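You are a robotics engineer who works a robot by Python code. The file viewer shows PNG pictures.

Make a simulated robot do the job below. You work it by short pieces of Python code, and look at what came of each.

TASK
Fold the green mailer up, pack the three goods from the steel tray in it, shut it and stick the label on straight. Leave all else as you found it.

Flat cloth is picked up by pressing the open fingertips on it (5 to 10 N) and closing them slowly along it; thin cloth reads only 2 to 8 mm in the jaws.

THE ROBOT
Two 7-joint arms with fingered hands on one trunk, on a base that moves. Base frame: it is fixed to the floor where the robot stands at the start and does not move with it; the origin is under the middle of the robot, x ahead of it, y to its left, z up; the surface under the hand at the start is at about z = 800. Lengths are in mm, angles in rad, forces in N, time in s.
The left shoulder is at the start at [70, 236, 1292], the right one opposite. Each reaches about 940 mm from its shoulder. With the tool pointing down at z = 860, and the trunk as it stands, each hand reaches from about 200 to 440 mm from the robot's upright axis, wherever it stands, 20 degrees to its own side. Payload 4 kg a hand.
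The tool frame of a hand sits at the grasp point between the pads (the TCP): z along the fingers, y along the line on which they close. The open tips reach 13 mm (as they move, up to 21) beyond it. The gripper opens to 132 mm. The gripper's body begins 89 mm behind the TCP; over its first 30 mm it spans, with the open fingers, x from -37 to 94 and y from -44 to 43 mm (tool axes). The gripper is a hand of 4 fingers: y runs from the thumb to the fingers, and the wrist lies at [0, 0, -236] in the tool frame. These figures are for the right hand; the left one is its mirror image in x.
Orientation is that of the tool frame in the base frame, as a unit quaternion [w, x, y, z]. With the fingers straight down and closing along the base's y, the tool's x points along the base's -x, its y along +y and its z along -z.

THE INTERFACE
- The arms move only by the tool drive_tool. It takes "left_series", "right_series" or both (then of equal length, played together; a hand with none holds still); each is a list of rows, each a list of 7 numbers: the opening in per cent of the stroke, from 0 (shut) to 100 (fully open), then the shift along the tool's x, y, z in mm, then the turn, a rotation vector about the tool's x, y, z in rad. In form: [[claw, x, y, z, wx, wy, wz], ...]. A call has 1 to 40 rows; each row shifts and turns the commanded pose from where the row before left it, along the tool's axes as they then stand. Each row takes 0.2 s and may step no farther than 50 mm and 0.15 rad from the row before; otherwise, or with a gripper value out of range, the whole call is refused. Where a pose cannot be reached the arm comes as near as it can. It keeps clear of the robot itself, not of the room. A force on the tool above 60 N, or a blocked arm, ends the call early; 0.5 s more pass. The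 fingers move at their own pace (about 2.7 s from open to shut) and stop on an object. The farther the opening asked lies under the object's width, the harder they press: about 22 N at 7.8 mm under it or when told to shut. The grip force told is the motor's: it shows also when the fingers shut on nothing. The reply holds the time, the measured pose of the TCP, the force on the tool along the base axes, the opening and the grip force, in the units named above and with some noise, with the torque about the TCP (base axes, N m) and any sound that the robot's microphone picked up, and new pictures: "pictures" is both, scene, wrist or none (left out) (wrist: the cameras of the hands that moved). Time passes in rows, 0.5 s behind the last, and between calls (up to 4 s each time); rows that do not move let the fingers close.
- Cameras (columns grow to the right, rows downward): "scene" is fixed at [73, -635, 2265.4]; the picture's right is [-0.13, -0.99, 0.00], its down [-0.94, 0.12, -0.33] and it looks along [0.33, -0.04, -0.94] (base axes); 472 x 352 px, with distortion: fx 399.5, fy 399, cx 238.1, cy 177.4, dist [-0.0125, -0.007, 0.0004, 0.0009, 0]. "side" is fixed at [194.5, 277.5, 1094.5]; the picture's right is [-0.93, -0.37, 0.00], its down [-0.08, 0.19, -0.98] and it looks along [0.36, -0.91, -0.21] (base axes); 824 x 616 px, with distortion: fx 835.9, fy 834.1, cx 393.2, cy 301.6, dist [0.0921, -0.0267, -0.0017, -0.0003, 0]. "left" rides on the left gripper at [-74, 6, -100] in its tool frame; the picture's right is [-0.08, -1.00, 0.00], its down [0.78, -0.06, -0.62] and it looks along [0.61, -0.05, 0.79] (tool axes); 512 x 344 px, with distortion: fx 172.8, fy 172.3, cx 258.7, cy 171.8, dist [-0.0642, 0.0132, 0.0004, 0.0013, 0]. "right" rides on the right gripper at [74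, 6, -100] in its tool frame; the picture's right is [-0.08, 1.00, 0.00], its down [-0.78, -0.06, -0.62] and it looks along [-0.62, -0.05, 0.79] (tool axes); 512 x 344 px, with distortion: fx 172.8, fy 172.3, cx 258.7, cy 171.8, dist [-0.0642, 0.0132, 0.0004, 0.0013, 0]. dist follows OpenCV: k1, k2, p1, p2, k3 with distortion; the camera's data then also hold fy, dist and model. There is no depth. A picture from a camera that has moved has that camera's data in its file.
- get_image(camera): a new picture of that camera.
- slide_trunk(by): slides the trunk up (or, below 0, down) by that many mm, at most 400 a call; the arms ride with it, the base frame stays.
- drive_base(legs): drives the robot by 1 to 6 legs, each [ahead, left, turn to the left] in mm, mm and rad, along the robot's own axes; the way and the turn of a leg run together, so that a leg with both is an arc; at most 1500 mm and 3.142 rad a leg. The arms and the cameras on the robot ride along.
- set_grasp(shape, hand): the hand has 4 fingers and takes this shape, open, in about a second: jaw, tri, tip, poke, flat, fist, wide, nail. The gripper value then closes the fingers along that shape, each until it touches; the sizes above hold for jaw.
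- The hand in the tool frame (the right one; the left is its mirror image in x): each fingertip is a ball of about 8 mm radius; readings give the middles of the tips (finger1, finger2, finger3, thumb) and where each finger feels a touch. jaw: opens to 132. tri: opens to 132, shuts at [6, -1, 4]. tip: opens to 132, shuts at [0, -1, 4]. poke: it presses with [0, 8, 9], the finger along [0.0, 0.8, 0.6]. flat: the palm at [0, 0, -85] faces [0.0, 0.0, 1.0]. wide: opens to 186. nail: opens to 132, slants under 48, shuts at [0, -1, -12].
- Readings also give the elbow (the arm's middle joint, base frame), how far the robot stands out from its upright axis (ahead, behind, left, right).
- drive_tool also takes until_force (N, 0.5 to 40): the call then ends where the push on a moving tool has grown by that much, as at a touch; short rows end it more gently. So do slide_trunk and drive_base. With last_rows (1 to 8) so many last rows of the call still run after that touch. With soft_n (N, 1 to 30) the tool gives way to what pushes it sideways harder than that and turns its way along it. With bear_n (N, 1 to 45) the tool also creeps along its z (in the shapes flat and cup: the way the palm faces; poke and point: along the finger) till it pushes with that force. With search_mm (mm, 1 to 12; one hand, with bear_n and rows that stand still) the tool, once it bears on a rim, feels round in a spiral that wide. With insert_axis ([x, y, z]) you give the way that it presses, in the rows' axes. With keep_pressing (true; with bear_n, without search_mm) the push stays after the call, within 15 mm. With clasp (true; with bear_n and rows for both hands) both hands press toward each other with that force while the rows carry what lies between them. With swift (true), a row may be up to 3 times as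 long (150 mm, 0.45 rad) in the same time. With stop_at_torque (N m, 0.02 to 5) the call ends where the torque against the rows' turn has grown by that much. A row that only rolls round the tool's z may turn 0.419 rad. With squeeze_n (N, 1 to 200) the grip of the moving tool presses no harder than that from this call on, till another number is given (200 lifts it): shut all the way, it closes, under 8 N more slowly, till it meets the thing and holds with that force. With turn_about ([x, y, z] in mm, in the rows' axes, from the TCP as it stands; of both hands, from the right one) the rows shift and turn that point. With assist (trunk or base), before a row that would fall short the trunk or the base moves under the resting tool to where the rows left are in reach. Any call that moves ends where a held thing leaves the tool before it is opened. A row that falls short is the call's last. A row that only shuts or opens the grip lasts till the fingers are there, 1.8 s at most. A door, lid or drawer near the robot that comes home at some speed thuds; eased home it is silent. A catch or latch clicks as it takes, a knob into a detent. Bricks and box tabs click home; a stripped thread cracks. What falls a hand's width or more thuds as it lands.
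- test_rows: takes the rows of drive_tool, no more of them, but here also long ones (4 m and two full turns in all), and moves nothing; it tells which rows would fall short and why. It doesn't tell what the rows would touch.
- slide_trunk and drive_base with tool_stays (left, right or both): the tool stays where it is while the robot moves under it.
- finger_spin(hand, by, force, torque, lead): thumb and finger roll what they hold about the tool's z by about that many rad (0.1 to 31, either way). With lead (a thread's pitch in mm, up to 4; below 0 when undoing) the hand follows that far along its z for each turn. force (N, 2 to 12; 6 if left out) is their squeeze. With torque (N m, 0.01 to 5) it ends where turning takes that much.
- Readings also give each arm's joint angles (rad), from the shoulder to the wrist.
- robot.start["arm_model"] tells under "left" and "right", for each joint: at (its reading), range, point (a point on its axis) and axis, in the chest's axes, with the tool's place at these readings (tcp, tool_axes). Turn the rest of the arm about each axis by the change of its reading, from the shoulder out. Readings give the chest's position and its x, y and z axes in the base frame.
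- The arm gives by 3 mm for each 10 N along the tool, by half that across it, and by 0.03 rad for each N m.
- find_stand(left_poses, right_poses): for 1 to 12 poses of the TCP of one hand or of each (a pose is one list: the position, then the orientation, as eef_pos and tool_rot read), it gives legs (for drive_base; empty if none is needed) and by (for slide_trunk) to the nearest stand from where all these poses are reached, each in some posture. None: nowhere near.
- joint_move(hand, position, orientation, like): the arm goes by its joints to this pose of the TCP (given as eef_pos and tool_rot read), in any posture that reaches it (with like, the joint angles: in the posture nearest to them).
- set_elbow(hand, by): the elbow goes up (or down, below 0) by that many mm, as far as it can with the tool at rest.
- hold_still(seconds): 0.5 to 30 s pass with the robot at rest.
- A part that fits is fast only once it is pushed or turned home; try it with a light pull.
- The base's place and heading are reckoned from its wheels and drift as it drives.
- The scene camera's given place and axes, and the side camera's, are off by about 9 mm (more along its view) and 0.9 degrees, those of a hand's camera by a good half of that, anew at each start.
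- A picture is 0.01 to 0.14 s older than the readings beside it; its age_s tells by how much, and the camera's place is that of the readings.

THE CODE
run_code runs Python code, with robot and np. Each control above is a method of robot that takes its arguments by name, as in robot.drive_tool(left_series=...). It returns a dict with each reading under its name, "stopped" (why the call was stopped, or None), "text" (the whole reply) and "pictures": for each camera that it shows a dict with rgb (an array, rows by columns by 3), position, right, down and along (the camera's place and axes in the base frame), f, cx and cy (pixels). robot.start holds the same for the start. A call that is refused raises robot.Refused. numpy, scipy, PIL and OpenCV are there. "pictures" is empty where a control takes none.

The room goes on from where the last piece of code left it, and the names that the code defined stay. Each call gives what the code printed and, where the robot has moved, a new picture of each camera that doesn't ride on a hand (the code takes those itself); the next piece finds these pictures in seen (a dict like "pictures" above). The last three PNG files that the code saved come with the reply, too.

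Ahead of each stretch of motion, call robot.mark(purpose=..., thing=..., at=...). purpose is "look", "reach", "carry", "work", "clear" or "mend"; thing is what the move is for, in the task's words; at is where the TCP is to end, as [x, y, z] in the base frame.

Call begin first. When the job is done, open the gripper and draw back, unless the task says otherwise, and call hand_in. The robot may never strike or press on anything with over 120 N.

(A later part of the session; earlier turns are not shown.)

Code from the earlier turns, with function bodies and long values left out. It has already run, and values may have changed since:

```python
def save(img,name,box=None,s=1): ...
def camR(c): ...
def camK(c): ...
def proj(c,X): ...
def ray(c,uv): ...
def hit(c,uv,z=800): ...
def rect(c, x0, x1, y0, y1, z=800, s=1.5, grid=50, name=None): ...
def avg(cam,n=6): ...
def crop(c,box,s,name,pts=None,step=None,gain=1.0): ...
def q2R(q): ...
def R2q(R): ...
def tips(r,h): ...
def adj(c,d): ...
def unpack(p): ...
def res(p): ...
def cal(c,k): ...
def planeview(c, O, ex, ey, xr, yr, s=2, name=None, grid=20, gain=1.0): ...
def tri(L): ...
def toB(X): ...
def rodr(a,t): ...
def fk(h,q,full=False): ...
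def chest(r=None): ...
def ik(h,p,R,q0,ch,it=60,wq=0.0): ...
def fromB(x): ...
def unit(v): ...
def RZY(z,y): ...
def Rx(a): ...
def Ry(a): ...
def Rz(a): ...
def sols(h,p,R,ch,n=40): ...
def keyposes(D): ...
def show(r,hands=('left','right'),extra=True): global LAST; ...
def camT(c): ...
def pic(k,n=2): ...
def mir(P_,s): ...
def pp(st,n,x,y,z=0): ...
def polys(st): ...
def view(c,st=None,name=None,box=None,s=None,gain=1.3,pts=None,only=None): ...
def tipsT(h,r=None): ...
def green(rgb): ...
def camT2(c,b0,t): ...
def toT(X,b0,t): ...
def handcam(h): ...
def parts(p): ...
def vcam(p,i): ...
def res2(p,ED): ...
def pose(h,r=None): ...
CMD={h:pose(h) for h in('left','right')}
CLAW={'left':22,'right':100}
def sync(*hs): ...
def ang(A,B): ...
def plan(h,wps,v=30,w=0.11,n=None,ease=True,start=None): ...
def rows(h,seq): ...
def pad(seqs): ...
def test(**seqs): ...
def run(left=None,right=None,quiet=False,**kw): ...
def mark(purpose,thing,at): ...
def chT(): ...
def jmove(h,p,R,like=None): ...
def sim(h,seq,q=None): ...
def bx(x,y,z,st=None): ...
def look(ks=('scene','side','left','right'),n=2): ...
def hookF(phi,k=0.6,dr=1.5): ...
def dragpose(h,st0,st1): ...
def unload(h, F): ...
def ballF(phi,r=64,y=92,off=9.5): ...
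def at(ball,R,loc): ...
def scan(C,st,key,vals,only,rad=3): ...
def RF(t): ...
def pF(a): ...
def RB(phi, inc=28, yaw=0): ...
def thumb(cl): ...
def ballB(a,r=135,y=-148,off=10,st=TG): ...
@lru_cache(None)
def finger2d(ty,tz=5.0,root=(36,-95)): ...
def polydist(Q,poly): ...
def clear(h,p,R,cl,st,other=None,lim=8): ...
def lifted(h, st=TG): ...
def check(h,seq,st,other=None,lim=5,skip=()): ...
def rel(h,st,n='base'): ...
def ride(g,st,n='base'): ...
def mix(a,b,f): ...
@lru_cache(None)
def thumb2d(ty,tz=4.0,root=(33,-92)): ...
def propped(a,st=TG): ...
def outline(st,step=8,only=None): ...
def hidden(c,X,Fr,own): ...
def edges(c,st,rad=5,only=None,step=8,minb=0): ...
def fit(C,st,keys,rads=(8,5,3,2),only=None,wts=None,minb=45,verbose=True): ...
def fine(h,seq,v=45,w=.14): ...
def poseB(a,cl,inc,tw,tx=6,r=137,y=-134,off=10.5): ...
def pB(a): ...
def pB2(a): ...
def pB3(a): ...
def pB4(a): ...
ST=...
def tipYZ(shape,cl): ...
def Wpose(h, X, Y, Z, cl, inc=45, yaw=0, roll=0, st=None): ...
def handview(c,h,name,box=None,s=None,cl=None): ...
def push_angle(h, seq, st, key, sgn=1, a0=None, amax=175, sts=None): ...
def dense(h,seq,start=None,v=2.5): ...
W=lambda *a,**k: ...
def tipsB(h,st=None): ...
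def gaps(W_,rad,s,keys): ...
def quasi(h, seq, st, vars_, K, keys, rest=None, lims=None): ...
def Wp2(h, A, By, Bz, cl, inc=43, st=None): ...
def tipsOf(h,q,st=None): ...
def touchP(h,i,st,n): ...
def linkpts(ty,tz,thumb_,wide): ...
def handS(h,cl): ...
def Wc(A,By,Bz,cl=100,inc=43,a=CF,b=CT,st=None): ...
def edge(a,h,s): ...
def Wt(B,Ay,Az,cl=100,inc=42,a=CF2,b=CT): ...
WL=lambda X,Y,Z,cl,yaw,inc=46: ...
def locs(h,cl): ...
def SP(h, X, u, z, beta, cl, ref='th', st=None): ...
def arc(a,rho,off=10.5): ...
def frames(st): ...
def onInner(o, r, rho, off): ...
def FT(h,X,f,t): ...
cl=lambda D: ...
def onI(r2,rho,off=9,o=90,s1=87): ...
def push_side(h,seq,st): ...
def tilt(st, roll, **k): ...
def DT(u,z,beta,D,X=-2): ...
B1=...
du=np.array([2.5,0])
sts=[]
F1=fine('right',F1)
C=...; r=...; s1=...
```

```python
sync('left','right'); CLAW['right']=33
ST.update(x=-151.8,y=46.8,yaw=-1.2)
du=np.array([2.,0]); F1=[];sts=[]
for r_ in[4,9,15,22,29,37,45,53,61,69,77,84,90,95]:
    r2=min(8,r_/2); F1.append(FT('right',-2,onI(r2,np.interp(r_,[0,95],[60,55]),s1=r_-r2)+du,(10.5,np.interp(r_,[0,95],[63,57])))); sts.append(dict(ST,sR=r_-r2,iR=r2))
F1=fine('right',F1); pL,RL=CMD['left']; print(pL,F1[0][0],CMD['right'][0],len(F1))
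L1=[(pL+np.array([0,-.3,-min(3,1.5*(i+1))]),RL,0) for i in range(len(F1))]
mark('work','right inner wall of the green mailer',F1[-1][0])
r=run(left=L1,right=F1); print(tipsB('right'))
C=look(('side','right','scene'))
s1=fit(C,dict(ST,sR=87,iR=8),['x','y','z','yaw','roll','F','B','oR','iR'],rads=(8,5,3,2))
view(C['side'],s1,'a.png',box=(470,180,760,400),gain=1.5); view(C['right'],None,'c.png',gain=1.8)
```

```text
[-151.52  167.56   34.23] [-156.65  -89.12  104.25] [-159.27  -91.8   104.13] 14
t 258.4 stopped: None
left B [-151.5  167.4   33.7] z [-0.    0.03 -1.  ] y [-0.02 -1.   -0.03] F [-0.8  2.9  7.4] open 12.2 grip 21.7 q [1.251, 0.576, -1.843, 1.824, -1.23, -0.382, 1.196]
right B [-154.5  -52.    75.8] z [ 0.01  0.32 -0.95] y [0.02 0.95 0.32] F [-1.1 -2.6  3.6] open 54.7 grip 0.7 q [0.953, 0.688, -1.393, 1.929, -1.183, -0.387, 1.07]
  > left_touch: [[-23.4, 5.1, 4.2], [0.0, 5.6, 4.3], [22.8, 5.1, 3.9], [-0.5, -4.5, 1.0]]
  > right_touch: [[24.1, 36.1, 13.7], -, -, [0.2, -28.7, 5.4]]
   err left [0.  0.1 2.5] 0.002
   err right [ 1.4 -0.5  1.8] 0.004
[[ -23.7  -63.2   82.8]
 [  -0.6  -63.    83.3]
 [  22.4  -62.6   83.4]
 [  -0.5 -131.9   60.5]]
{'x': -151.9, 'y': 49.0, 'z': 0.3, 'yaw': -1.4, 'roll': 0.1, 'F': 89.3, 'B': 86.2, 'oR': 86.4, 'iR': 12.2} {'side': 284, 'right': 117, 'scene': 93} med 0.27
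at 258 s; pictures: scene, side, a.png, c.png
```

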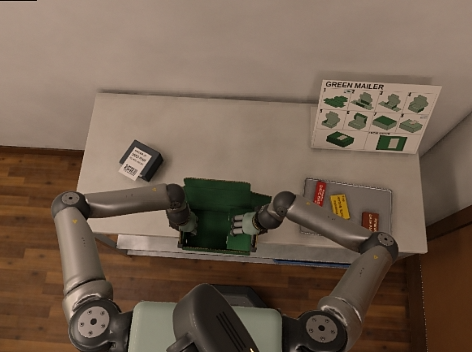

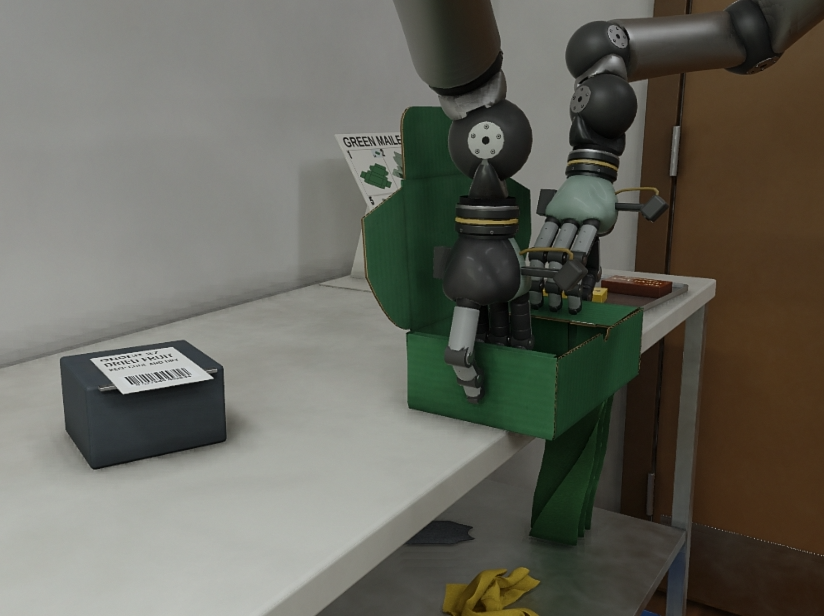

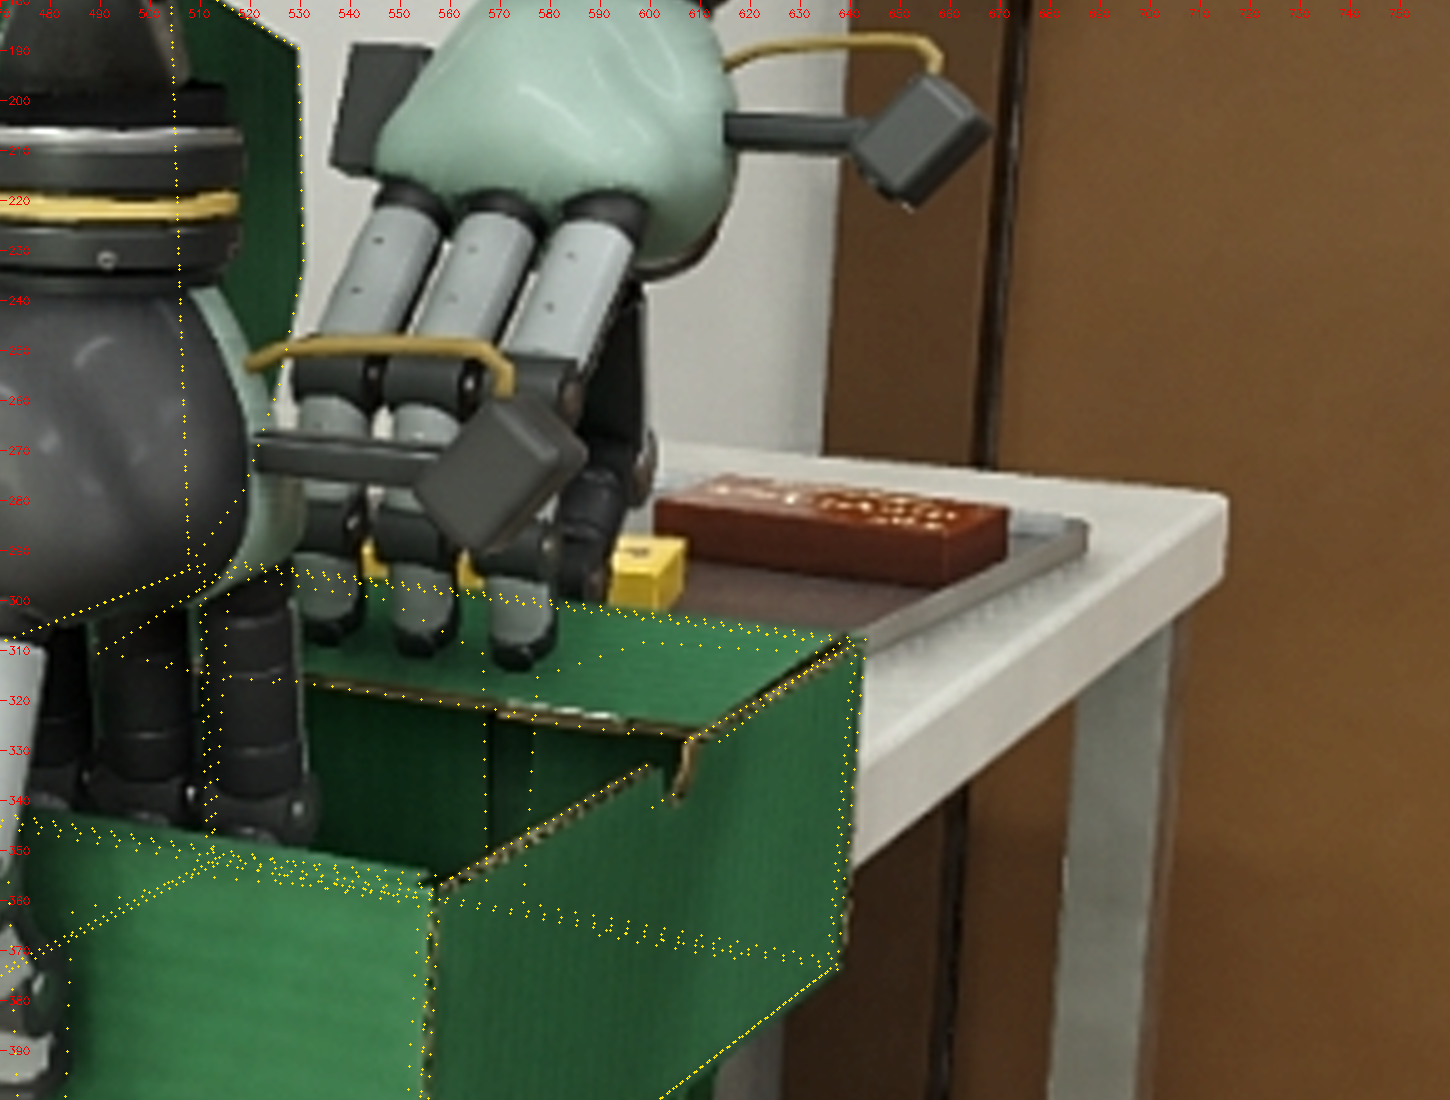

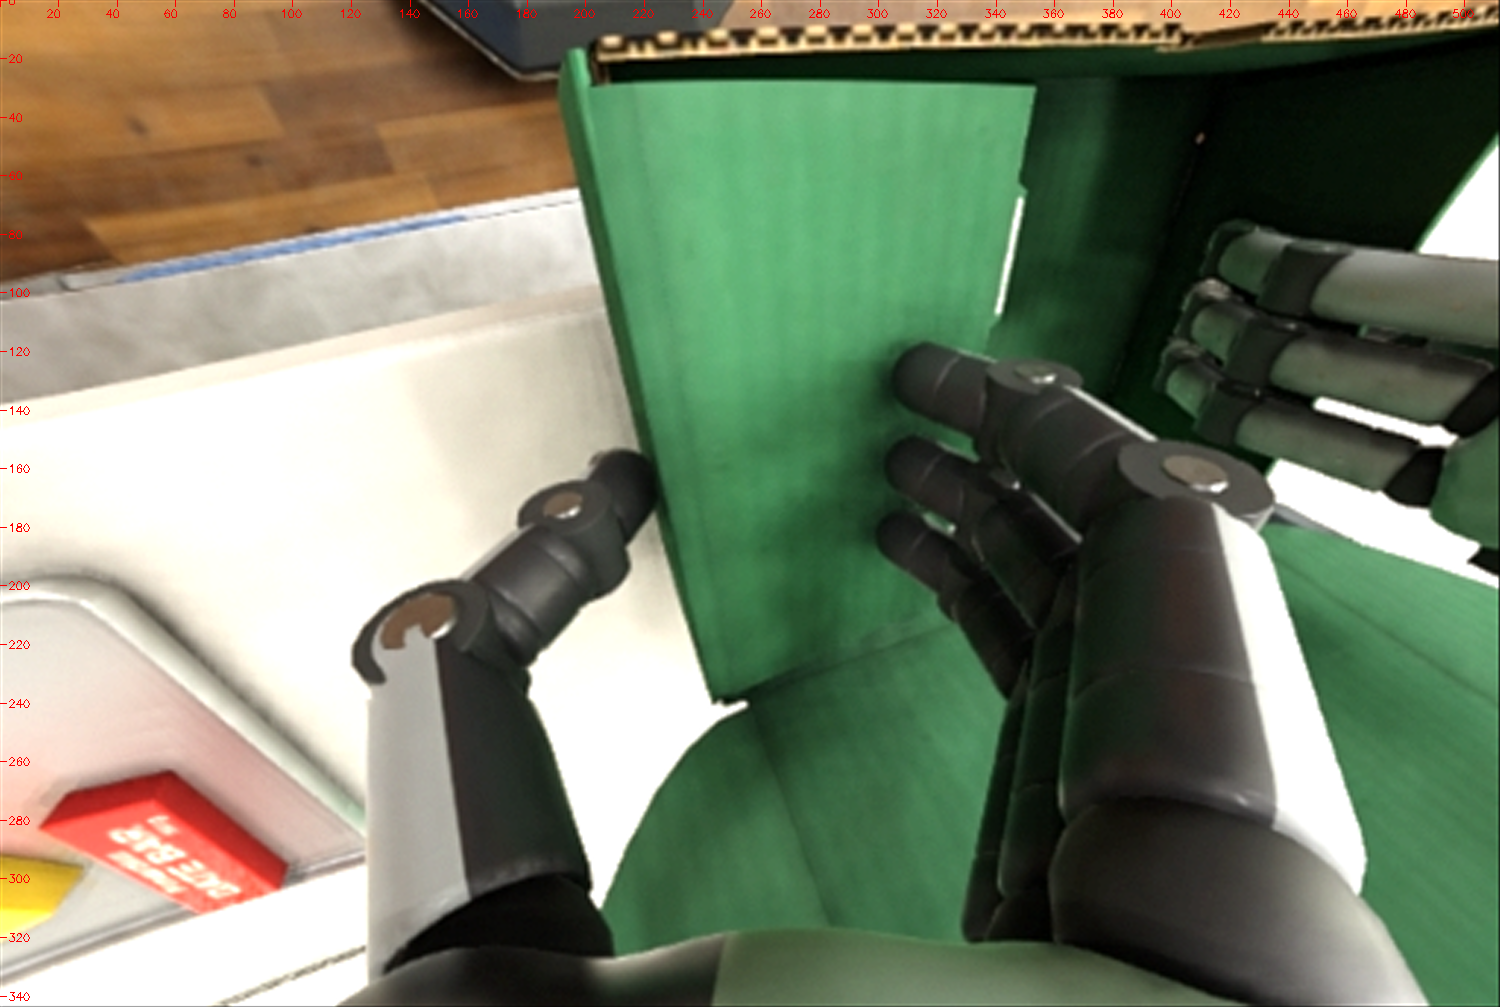

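```python
du=np.array([1.5,0]); F2=[];sts=[]
for r2 in[13,19,26,33,40,47,54,60,66,71]:
    F2.append(FT('right',-3,onI(r2,np.interp(r2,[8,70],[55,50]))+du,(10.5,np.interp(r2,[8,30,70],[57,47,33])))); sts.append(dict(ST,sR=87,iR=r2))
for q,s in zip(F2,sts): print(tipsOf('right',q)['f2tip'],round(q[2]),round(np.degrees(np.arctan2(-q[1][2,2],q[1][1,2]))),{k:v for k,v in clear('right',*q,s,(*CMD['left'],0),6).items() if not k.startswith(('thtip','f3','f2'))})
F2=fine('right',F2)
if test(right=F2):
    mark('work','right inner wall of the green mailer',F2[-1][0])
    r=run(right=F2); print(tipsB('right')); show(r,('left',),False)
    C=look(('side','right','left'))
    view(C['side'],None,'a.png',box=(470,180,760,400),gain=1.5); view(C['right'],None,'c.png',gain=2.2); view(C['left'],None,'b.png',gain=2.2)
```

```text
[-3.0, -61.0, 76.0] 31 73 {'thd-oR': 4.0, 'f1tip-iR': -0.1, 'f1d-iR': 4.3}
[-3.0, -62.0, 71.0] 30 75 {'thd-oR': 3.7, 'f1tip-iR': -0.3, 'f1d-iR': 4.1}
[-3.0, -65.0, 64.0] 28 77 {'thd-oR': 3.0, 'f1tip-iR': -0.8, 'f1d-iR': 3.7}
[-3.0, -66.0, 58.0] 27 80 {'thd-oR': 3.4, 'f1tip-iR': -0.6, 'f1d-iR': 3.9}
[-3.0, -70.0, 53.0] 25 82 {'thd-oR': 3.2, 'f1tip-iR': -0.8, 'f1d-iR': 3.7}
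[-3.0, -73.0, 47.0] 23 84 {'thd-oR': 3.2, 'f1tip-iR': -0.8, 'f1d-iR': 3.7}
[-3.0, -78.0, 43.0] 20 86 {'thd-oR': 2.6, 'f1tip-iR': -1.4, 'f1d-iR': 3.0}
[-3.0, -82.0, 39.0] 18 87 {'thd-oR': 2.7, 'f1tip-iR': -1.3, 'f1d-iR': 3.0}
[-3.0, -86.0, 36.0] 16 88 {'thd-oR': 3.1, 'f1tip-iR': -1.1, 'f1d-iR': 3.1}
[-3.0, -90.0, 34.0] 14 89 {'thd-oR': 3.1, 'f1tip-iR': -1.1, 'f1d-iR': 3.0}
10 rows: every row is in reach
t 260.9 stopped: None
right B [-157.5  -64.3   37.9] z [ 0.    0.02 -1.  ] y [0.02 1.   0.02] F [0.3 1.9 2.3] open 32.8 grip 6.7 q [1.211, 0.436, -1.787, 1.794, -1.253, -0.401, 1.358]
  > left_touch: [[-23.1, 4.5, 4.4], [-0.2, 5.4, 3.5], [22.6, 4.8, 2.9], [0.0, -4.6, 1.7]]
  > right_touch: [[23.1, 18.7, 8.1], [-0.2, 17.9, 8.0], [-22.9, 18.3, 8.8], [0.5, -14.7, 1.3]]
   err right [-0.4 -0.4 -0.5] 0.005
[[ -26.6  -87.    32.4]
 [  -2.9  -86.9   33.8]
 [  19.5  -86.4   33.2]
 [  -2.7 -134.3   36.1]]
t 260.9 stopped: None
left B [-151.5  167.4   33.9] z [ 0.    0.03 -1.  ] y [-0.02 -1.   -0.03] F [-0.3  0.5  8.5] open 10.9 grip 21.7 q [1.25, 0.574, -1.843, 1.824, -1.229, -0.384, 1.196]
at 261 s; pictures: scene, side, a.png, c.png, b.png
```

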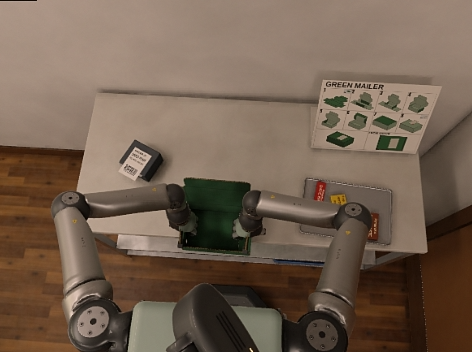

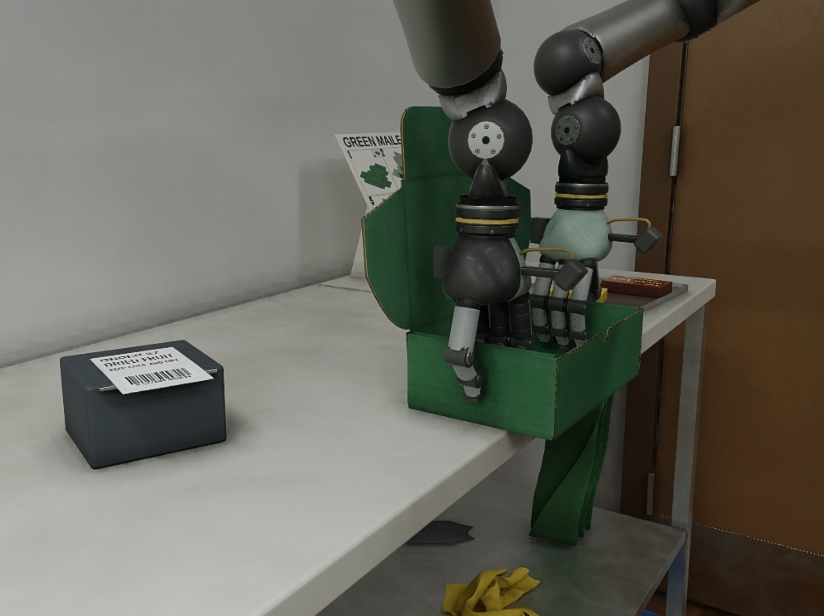

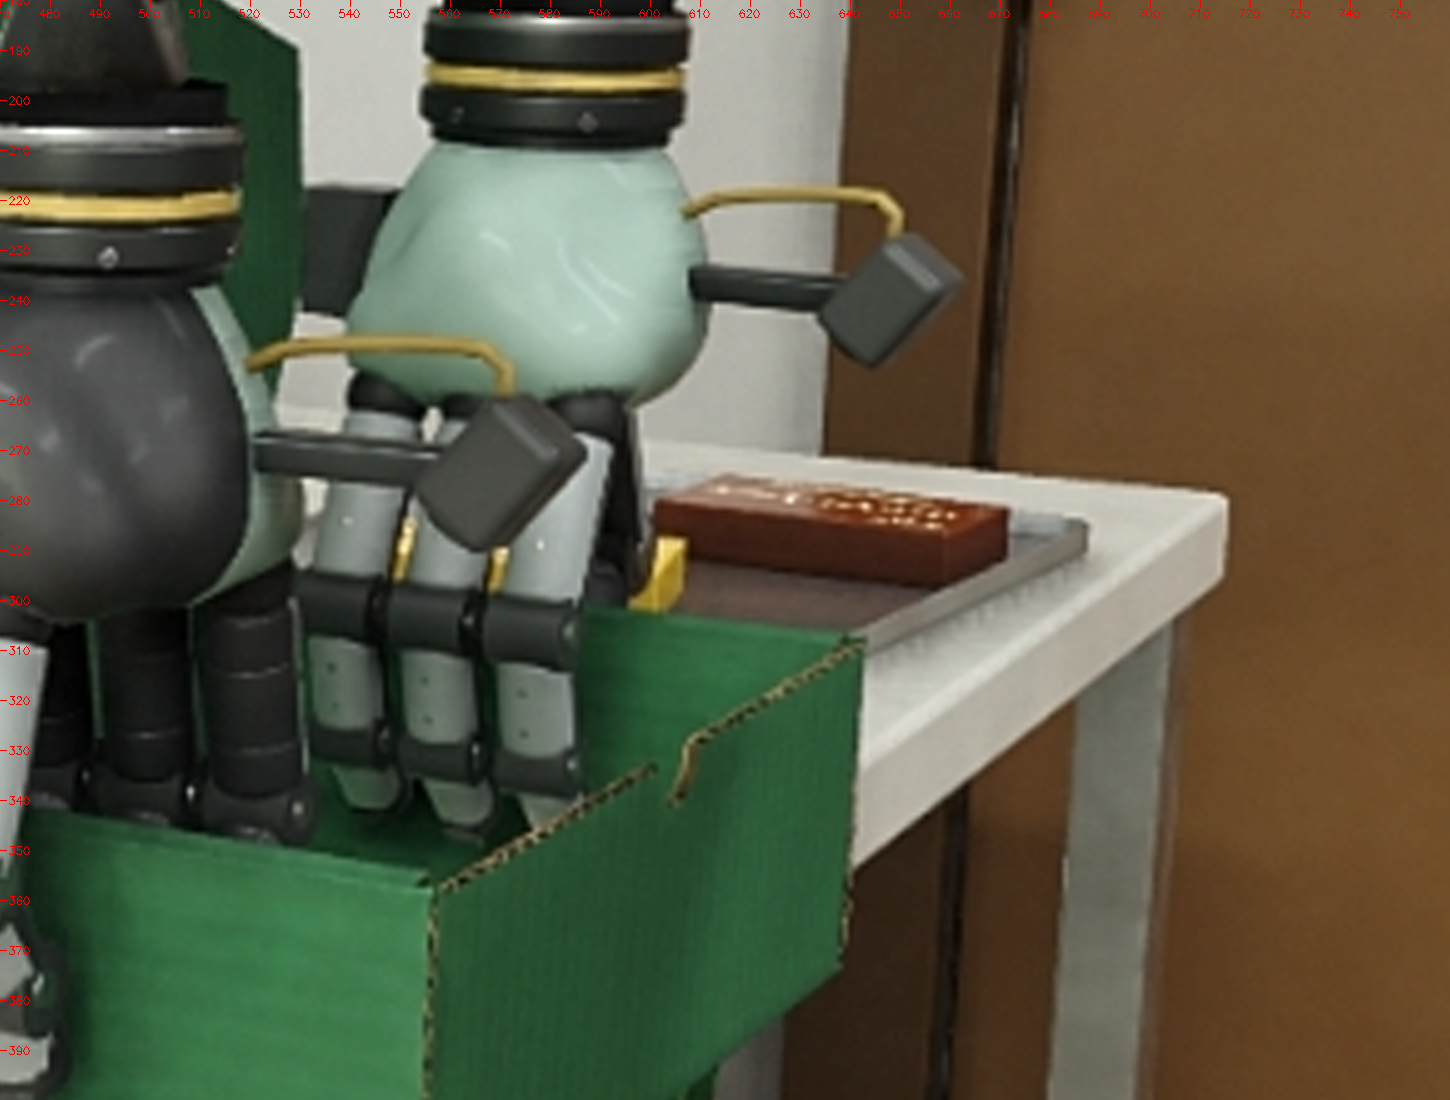

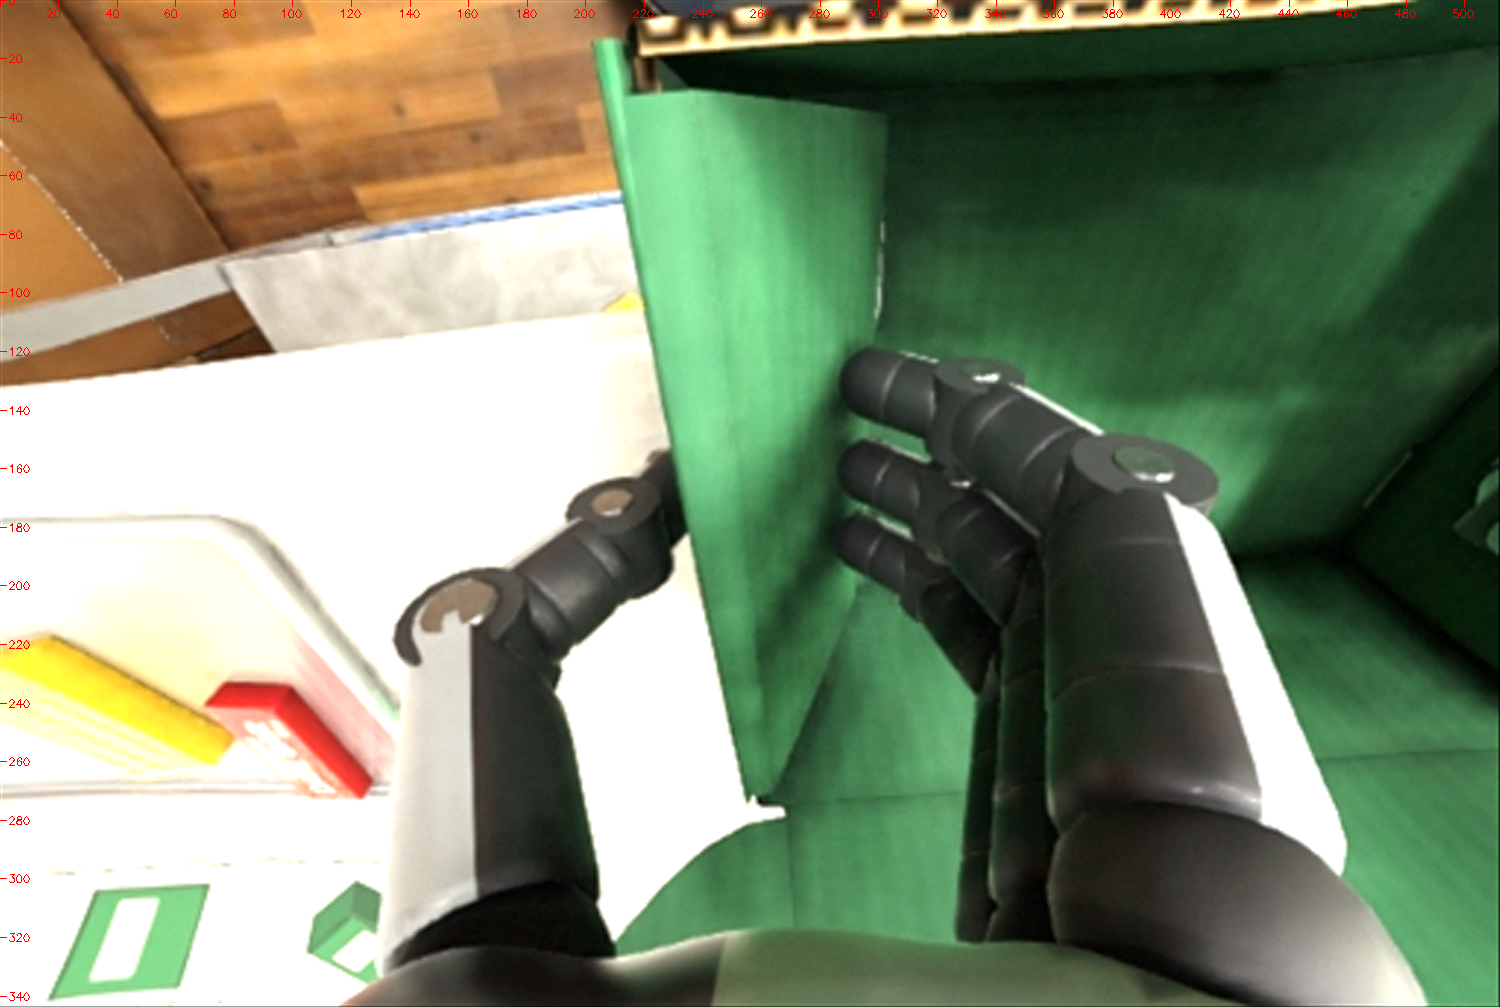

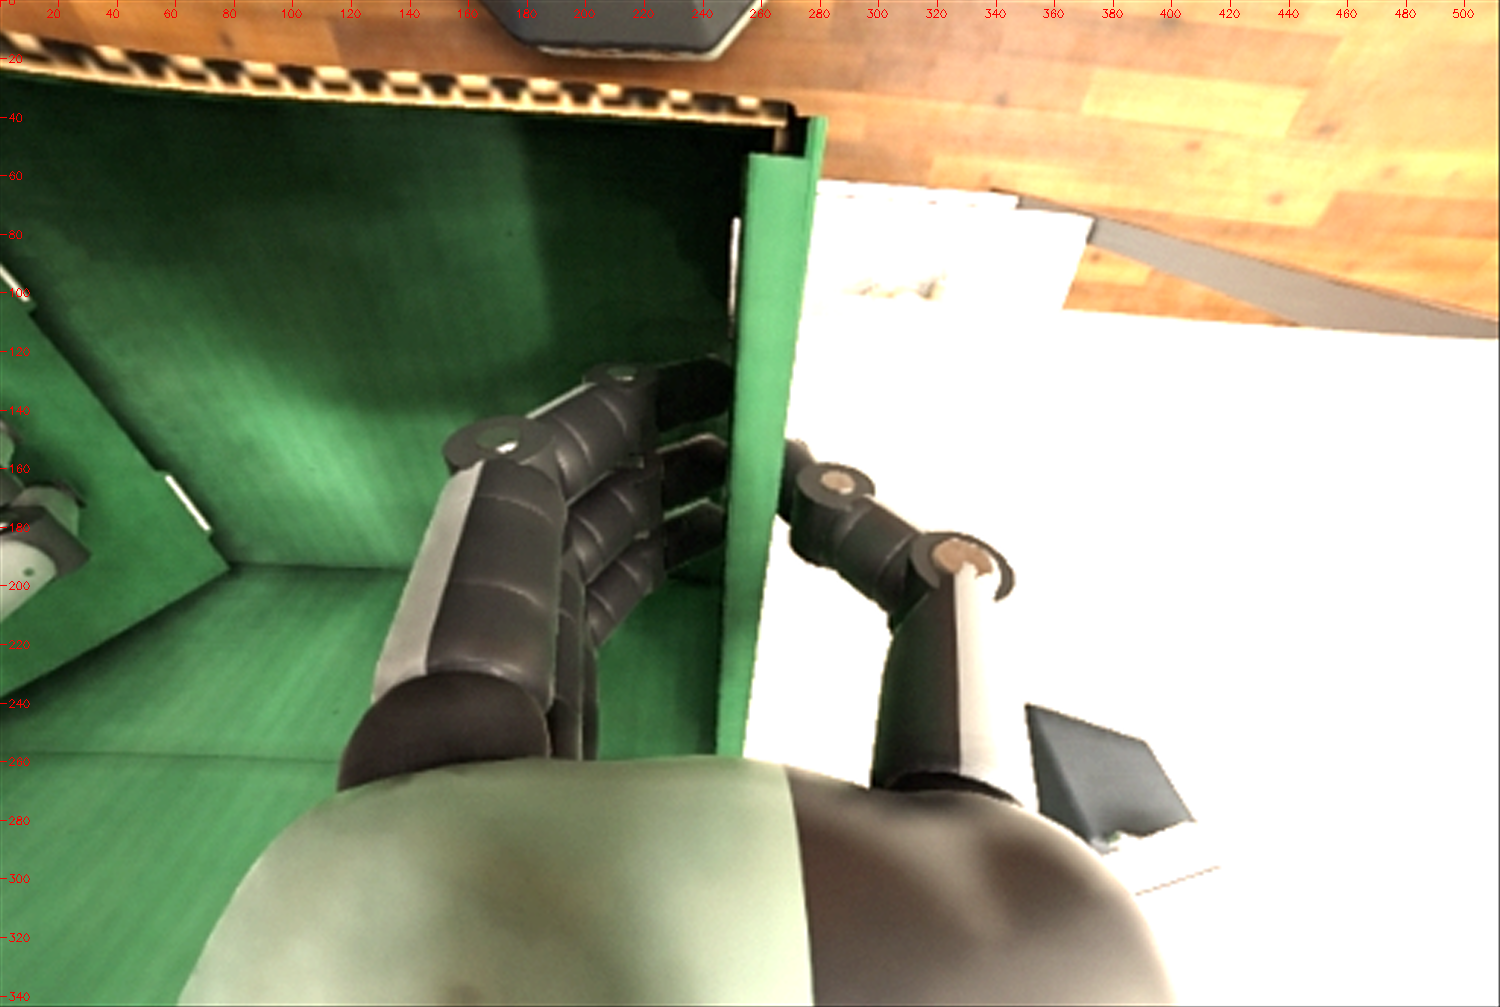

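```python
Q=[SP('right',-3,11,34,87,11.5),SP('right',-3,11,35,85,9),SP('right',-3,11,35.5,84,7),SP('right',-3,11,36,83,5.5),SP('right',-3,11,36,83,5.2)]
Q=[(q[0],q[1],c) for q,c in zip(Q,(10.5,7.5,4.5,1,0))]; Q+= [Q[-1]]*4
mark('work','right inner wall of the green mailer',Q[-1][0])
r=run(right=Q); print(tipsB('right')); show(r,('left',),False)
C=look(('right','left'))
view(C['right'],None,'c.png',gain=2.2); view(C['left'],None,'b.png',gain=2.2)
```

```text
t 263.4 stopped: None
right B [-156.6  -70.2   41.1] z [ 0.    0.13 -0.99] y [0.02 0.99 0.13] F [0.1 2.6 0.1] open 19.9 grip 22.4 q [1.187, 0.555, -1.758, 1.852, -1.143, -0.384, 1.243]
  > left_touch: [[-23.5, 4.9, 3.7], [0.4, 5.5, 3.9], [23.2, 4.6, 3.3], [-0.2, -3.6, 1.8]]
  > right_touch: [[23.4, 12.4, 6.5], [-0.5, 10.8, 6.3], [-22.4, 12.0, 5.6], [-0.1, -9.2, 3.5]]
   err right [ 0.7  2.6 -0.6] 0.006
[[ -25.1  -98.5   39.3]
 [  -3.   -99.2   37.8]
 [  21.   -98.4   39. ]
 [  -2.7 -133.    37.2]]
t 263.4 stopped: None
left B [-151.2  167.3   33.2] z [ 0.    0.03 -1.  ] y [-0.02 -1.   -0.03] F [-0.4  0.   8. ] open 10.8 grip 22.1 q [1.25, 0.576, -1.843, 1.826, -1.227, -0.384, 1.196]
at 263 s; pictures: scene, side, c.png, b.png
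```

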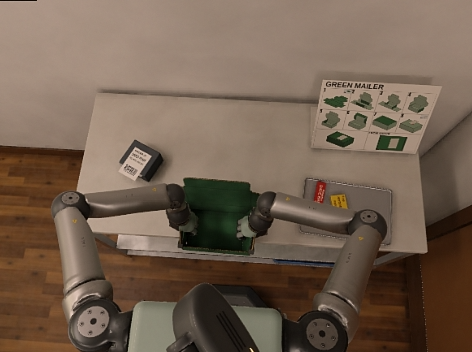

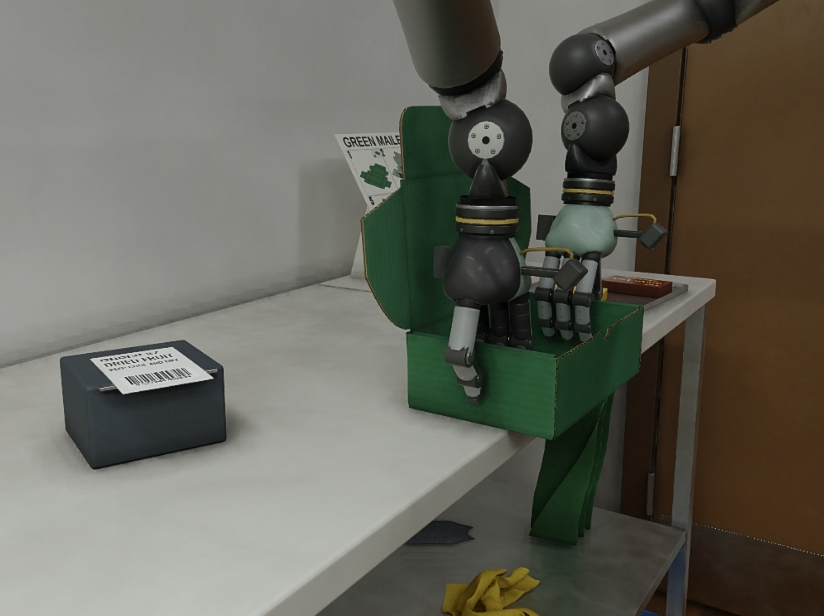

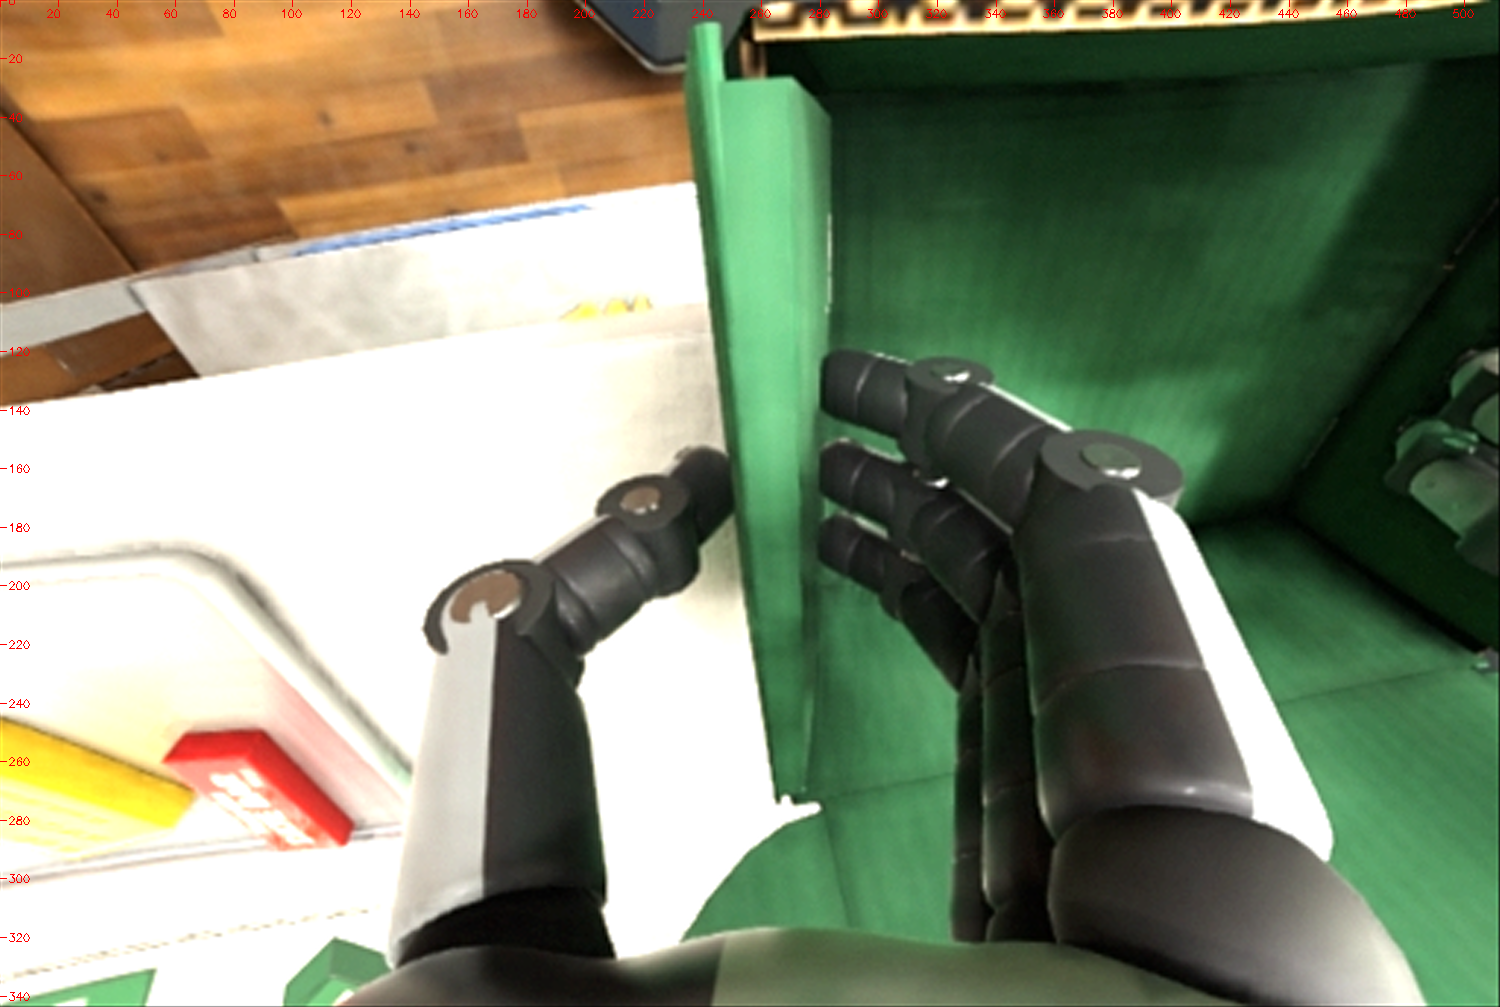

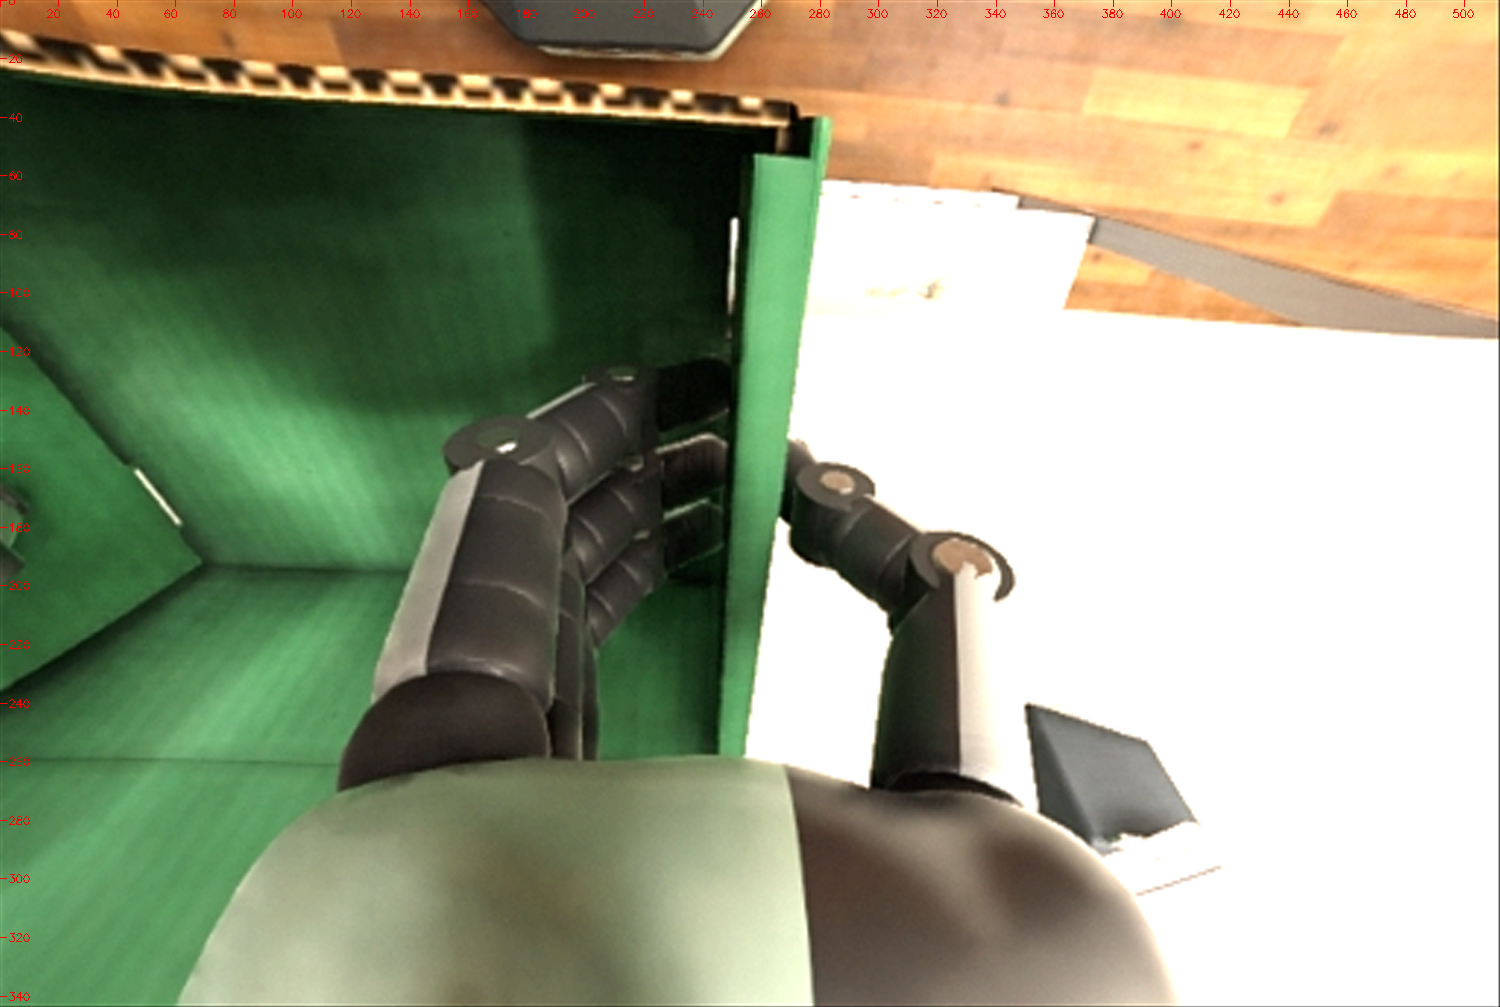

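```python
C=look(('right','left','side'),4)
s0=dict(ST,y=47.5,oR=88,sR=90,iR=78)
view(C['left'],s0,'b.png',box=(0,80,130,260),gain=2.6,only=('iR','base','oR','sR')); view(C['right'],None,'c.png',box=(210,0,330,150),gain=2.2); view(C['side'],s0,'a.png',box=(540,280,660,380),gain=1.8,only=('iR','oR','sR'))
r=robot.get_image(camera='right'); print({k:r[k] for k in r if k.startswith('right_op') or k.startswith('right_grip')})
```

```text
{}
at 263 s; pictures: b.png, c.png, a.png
```

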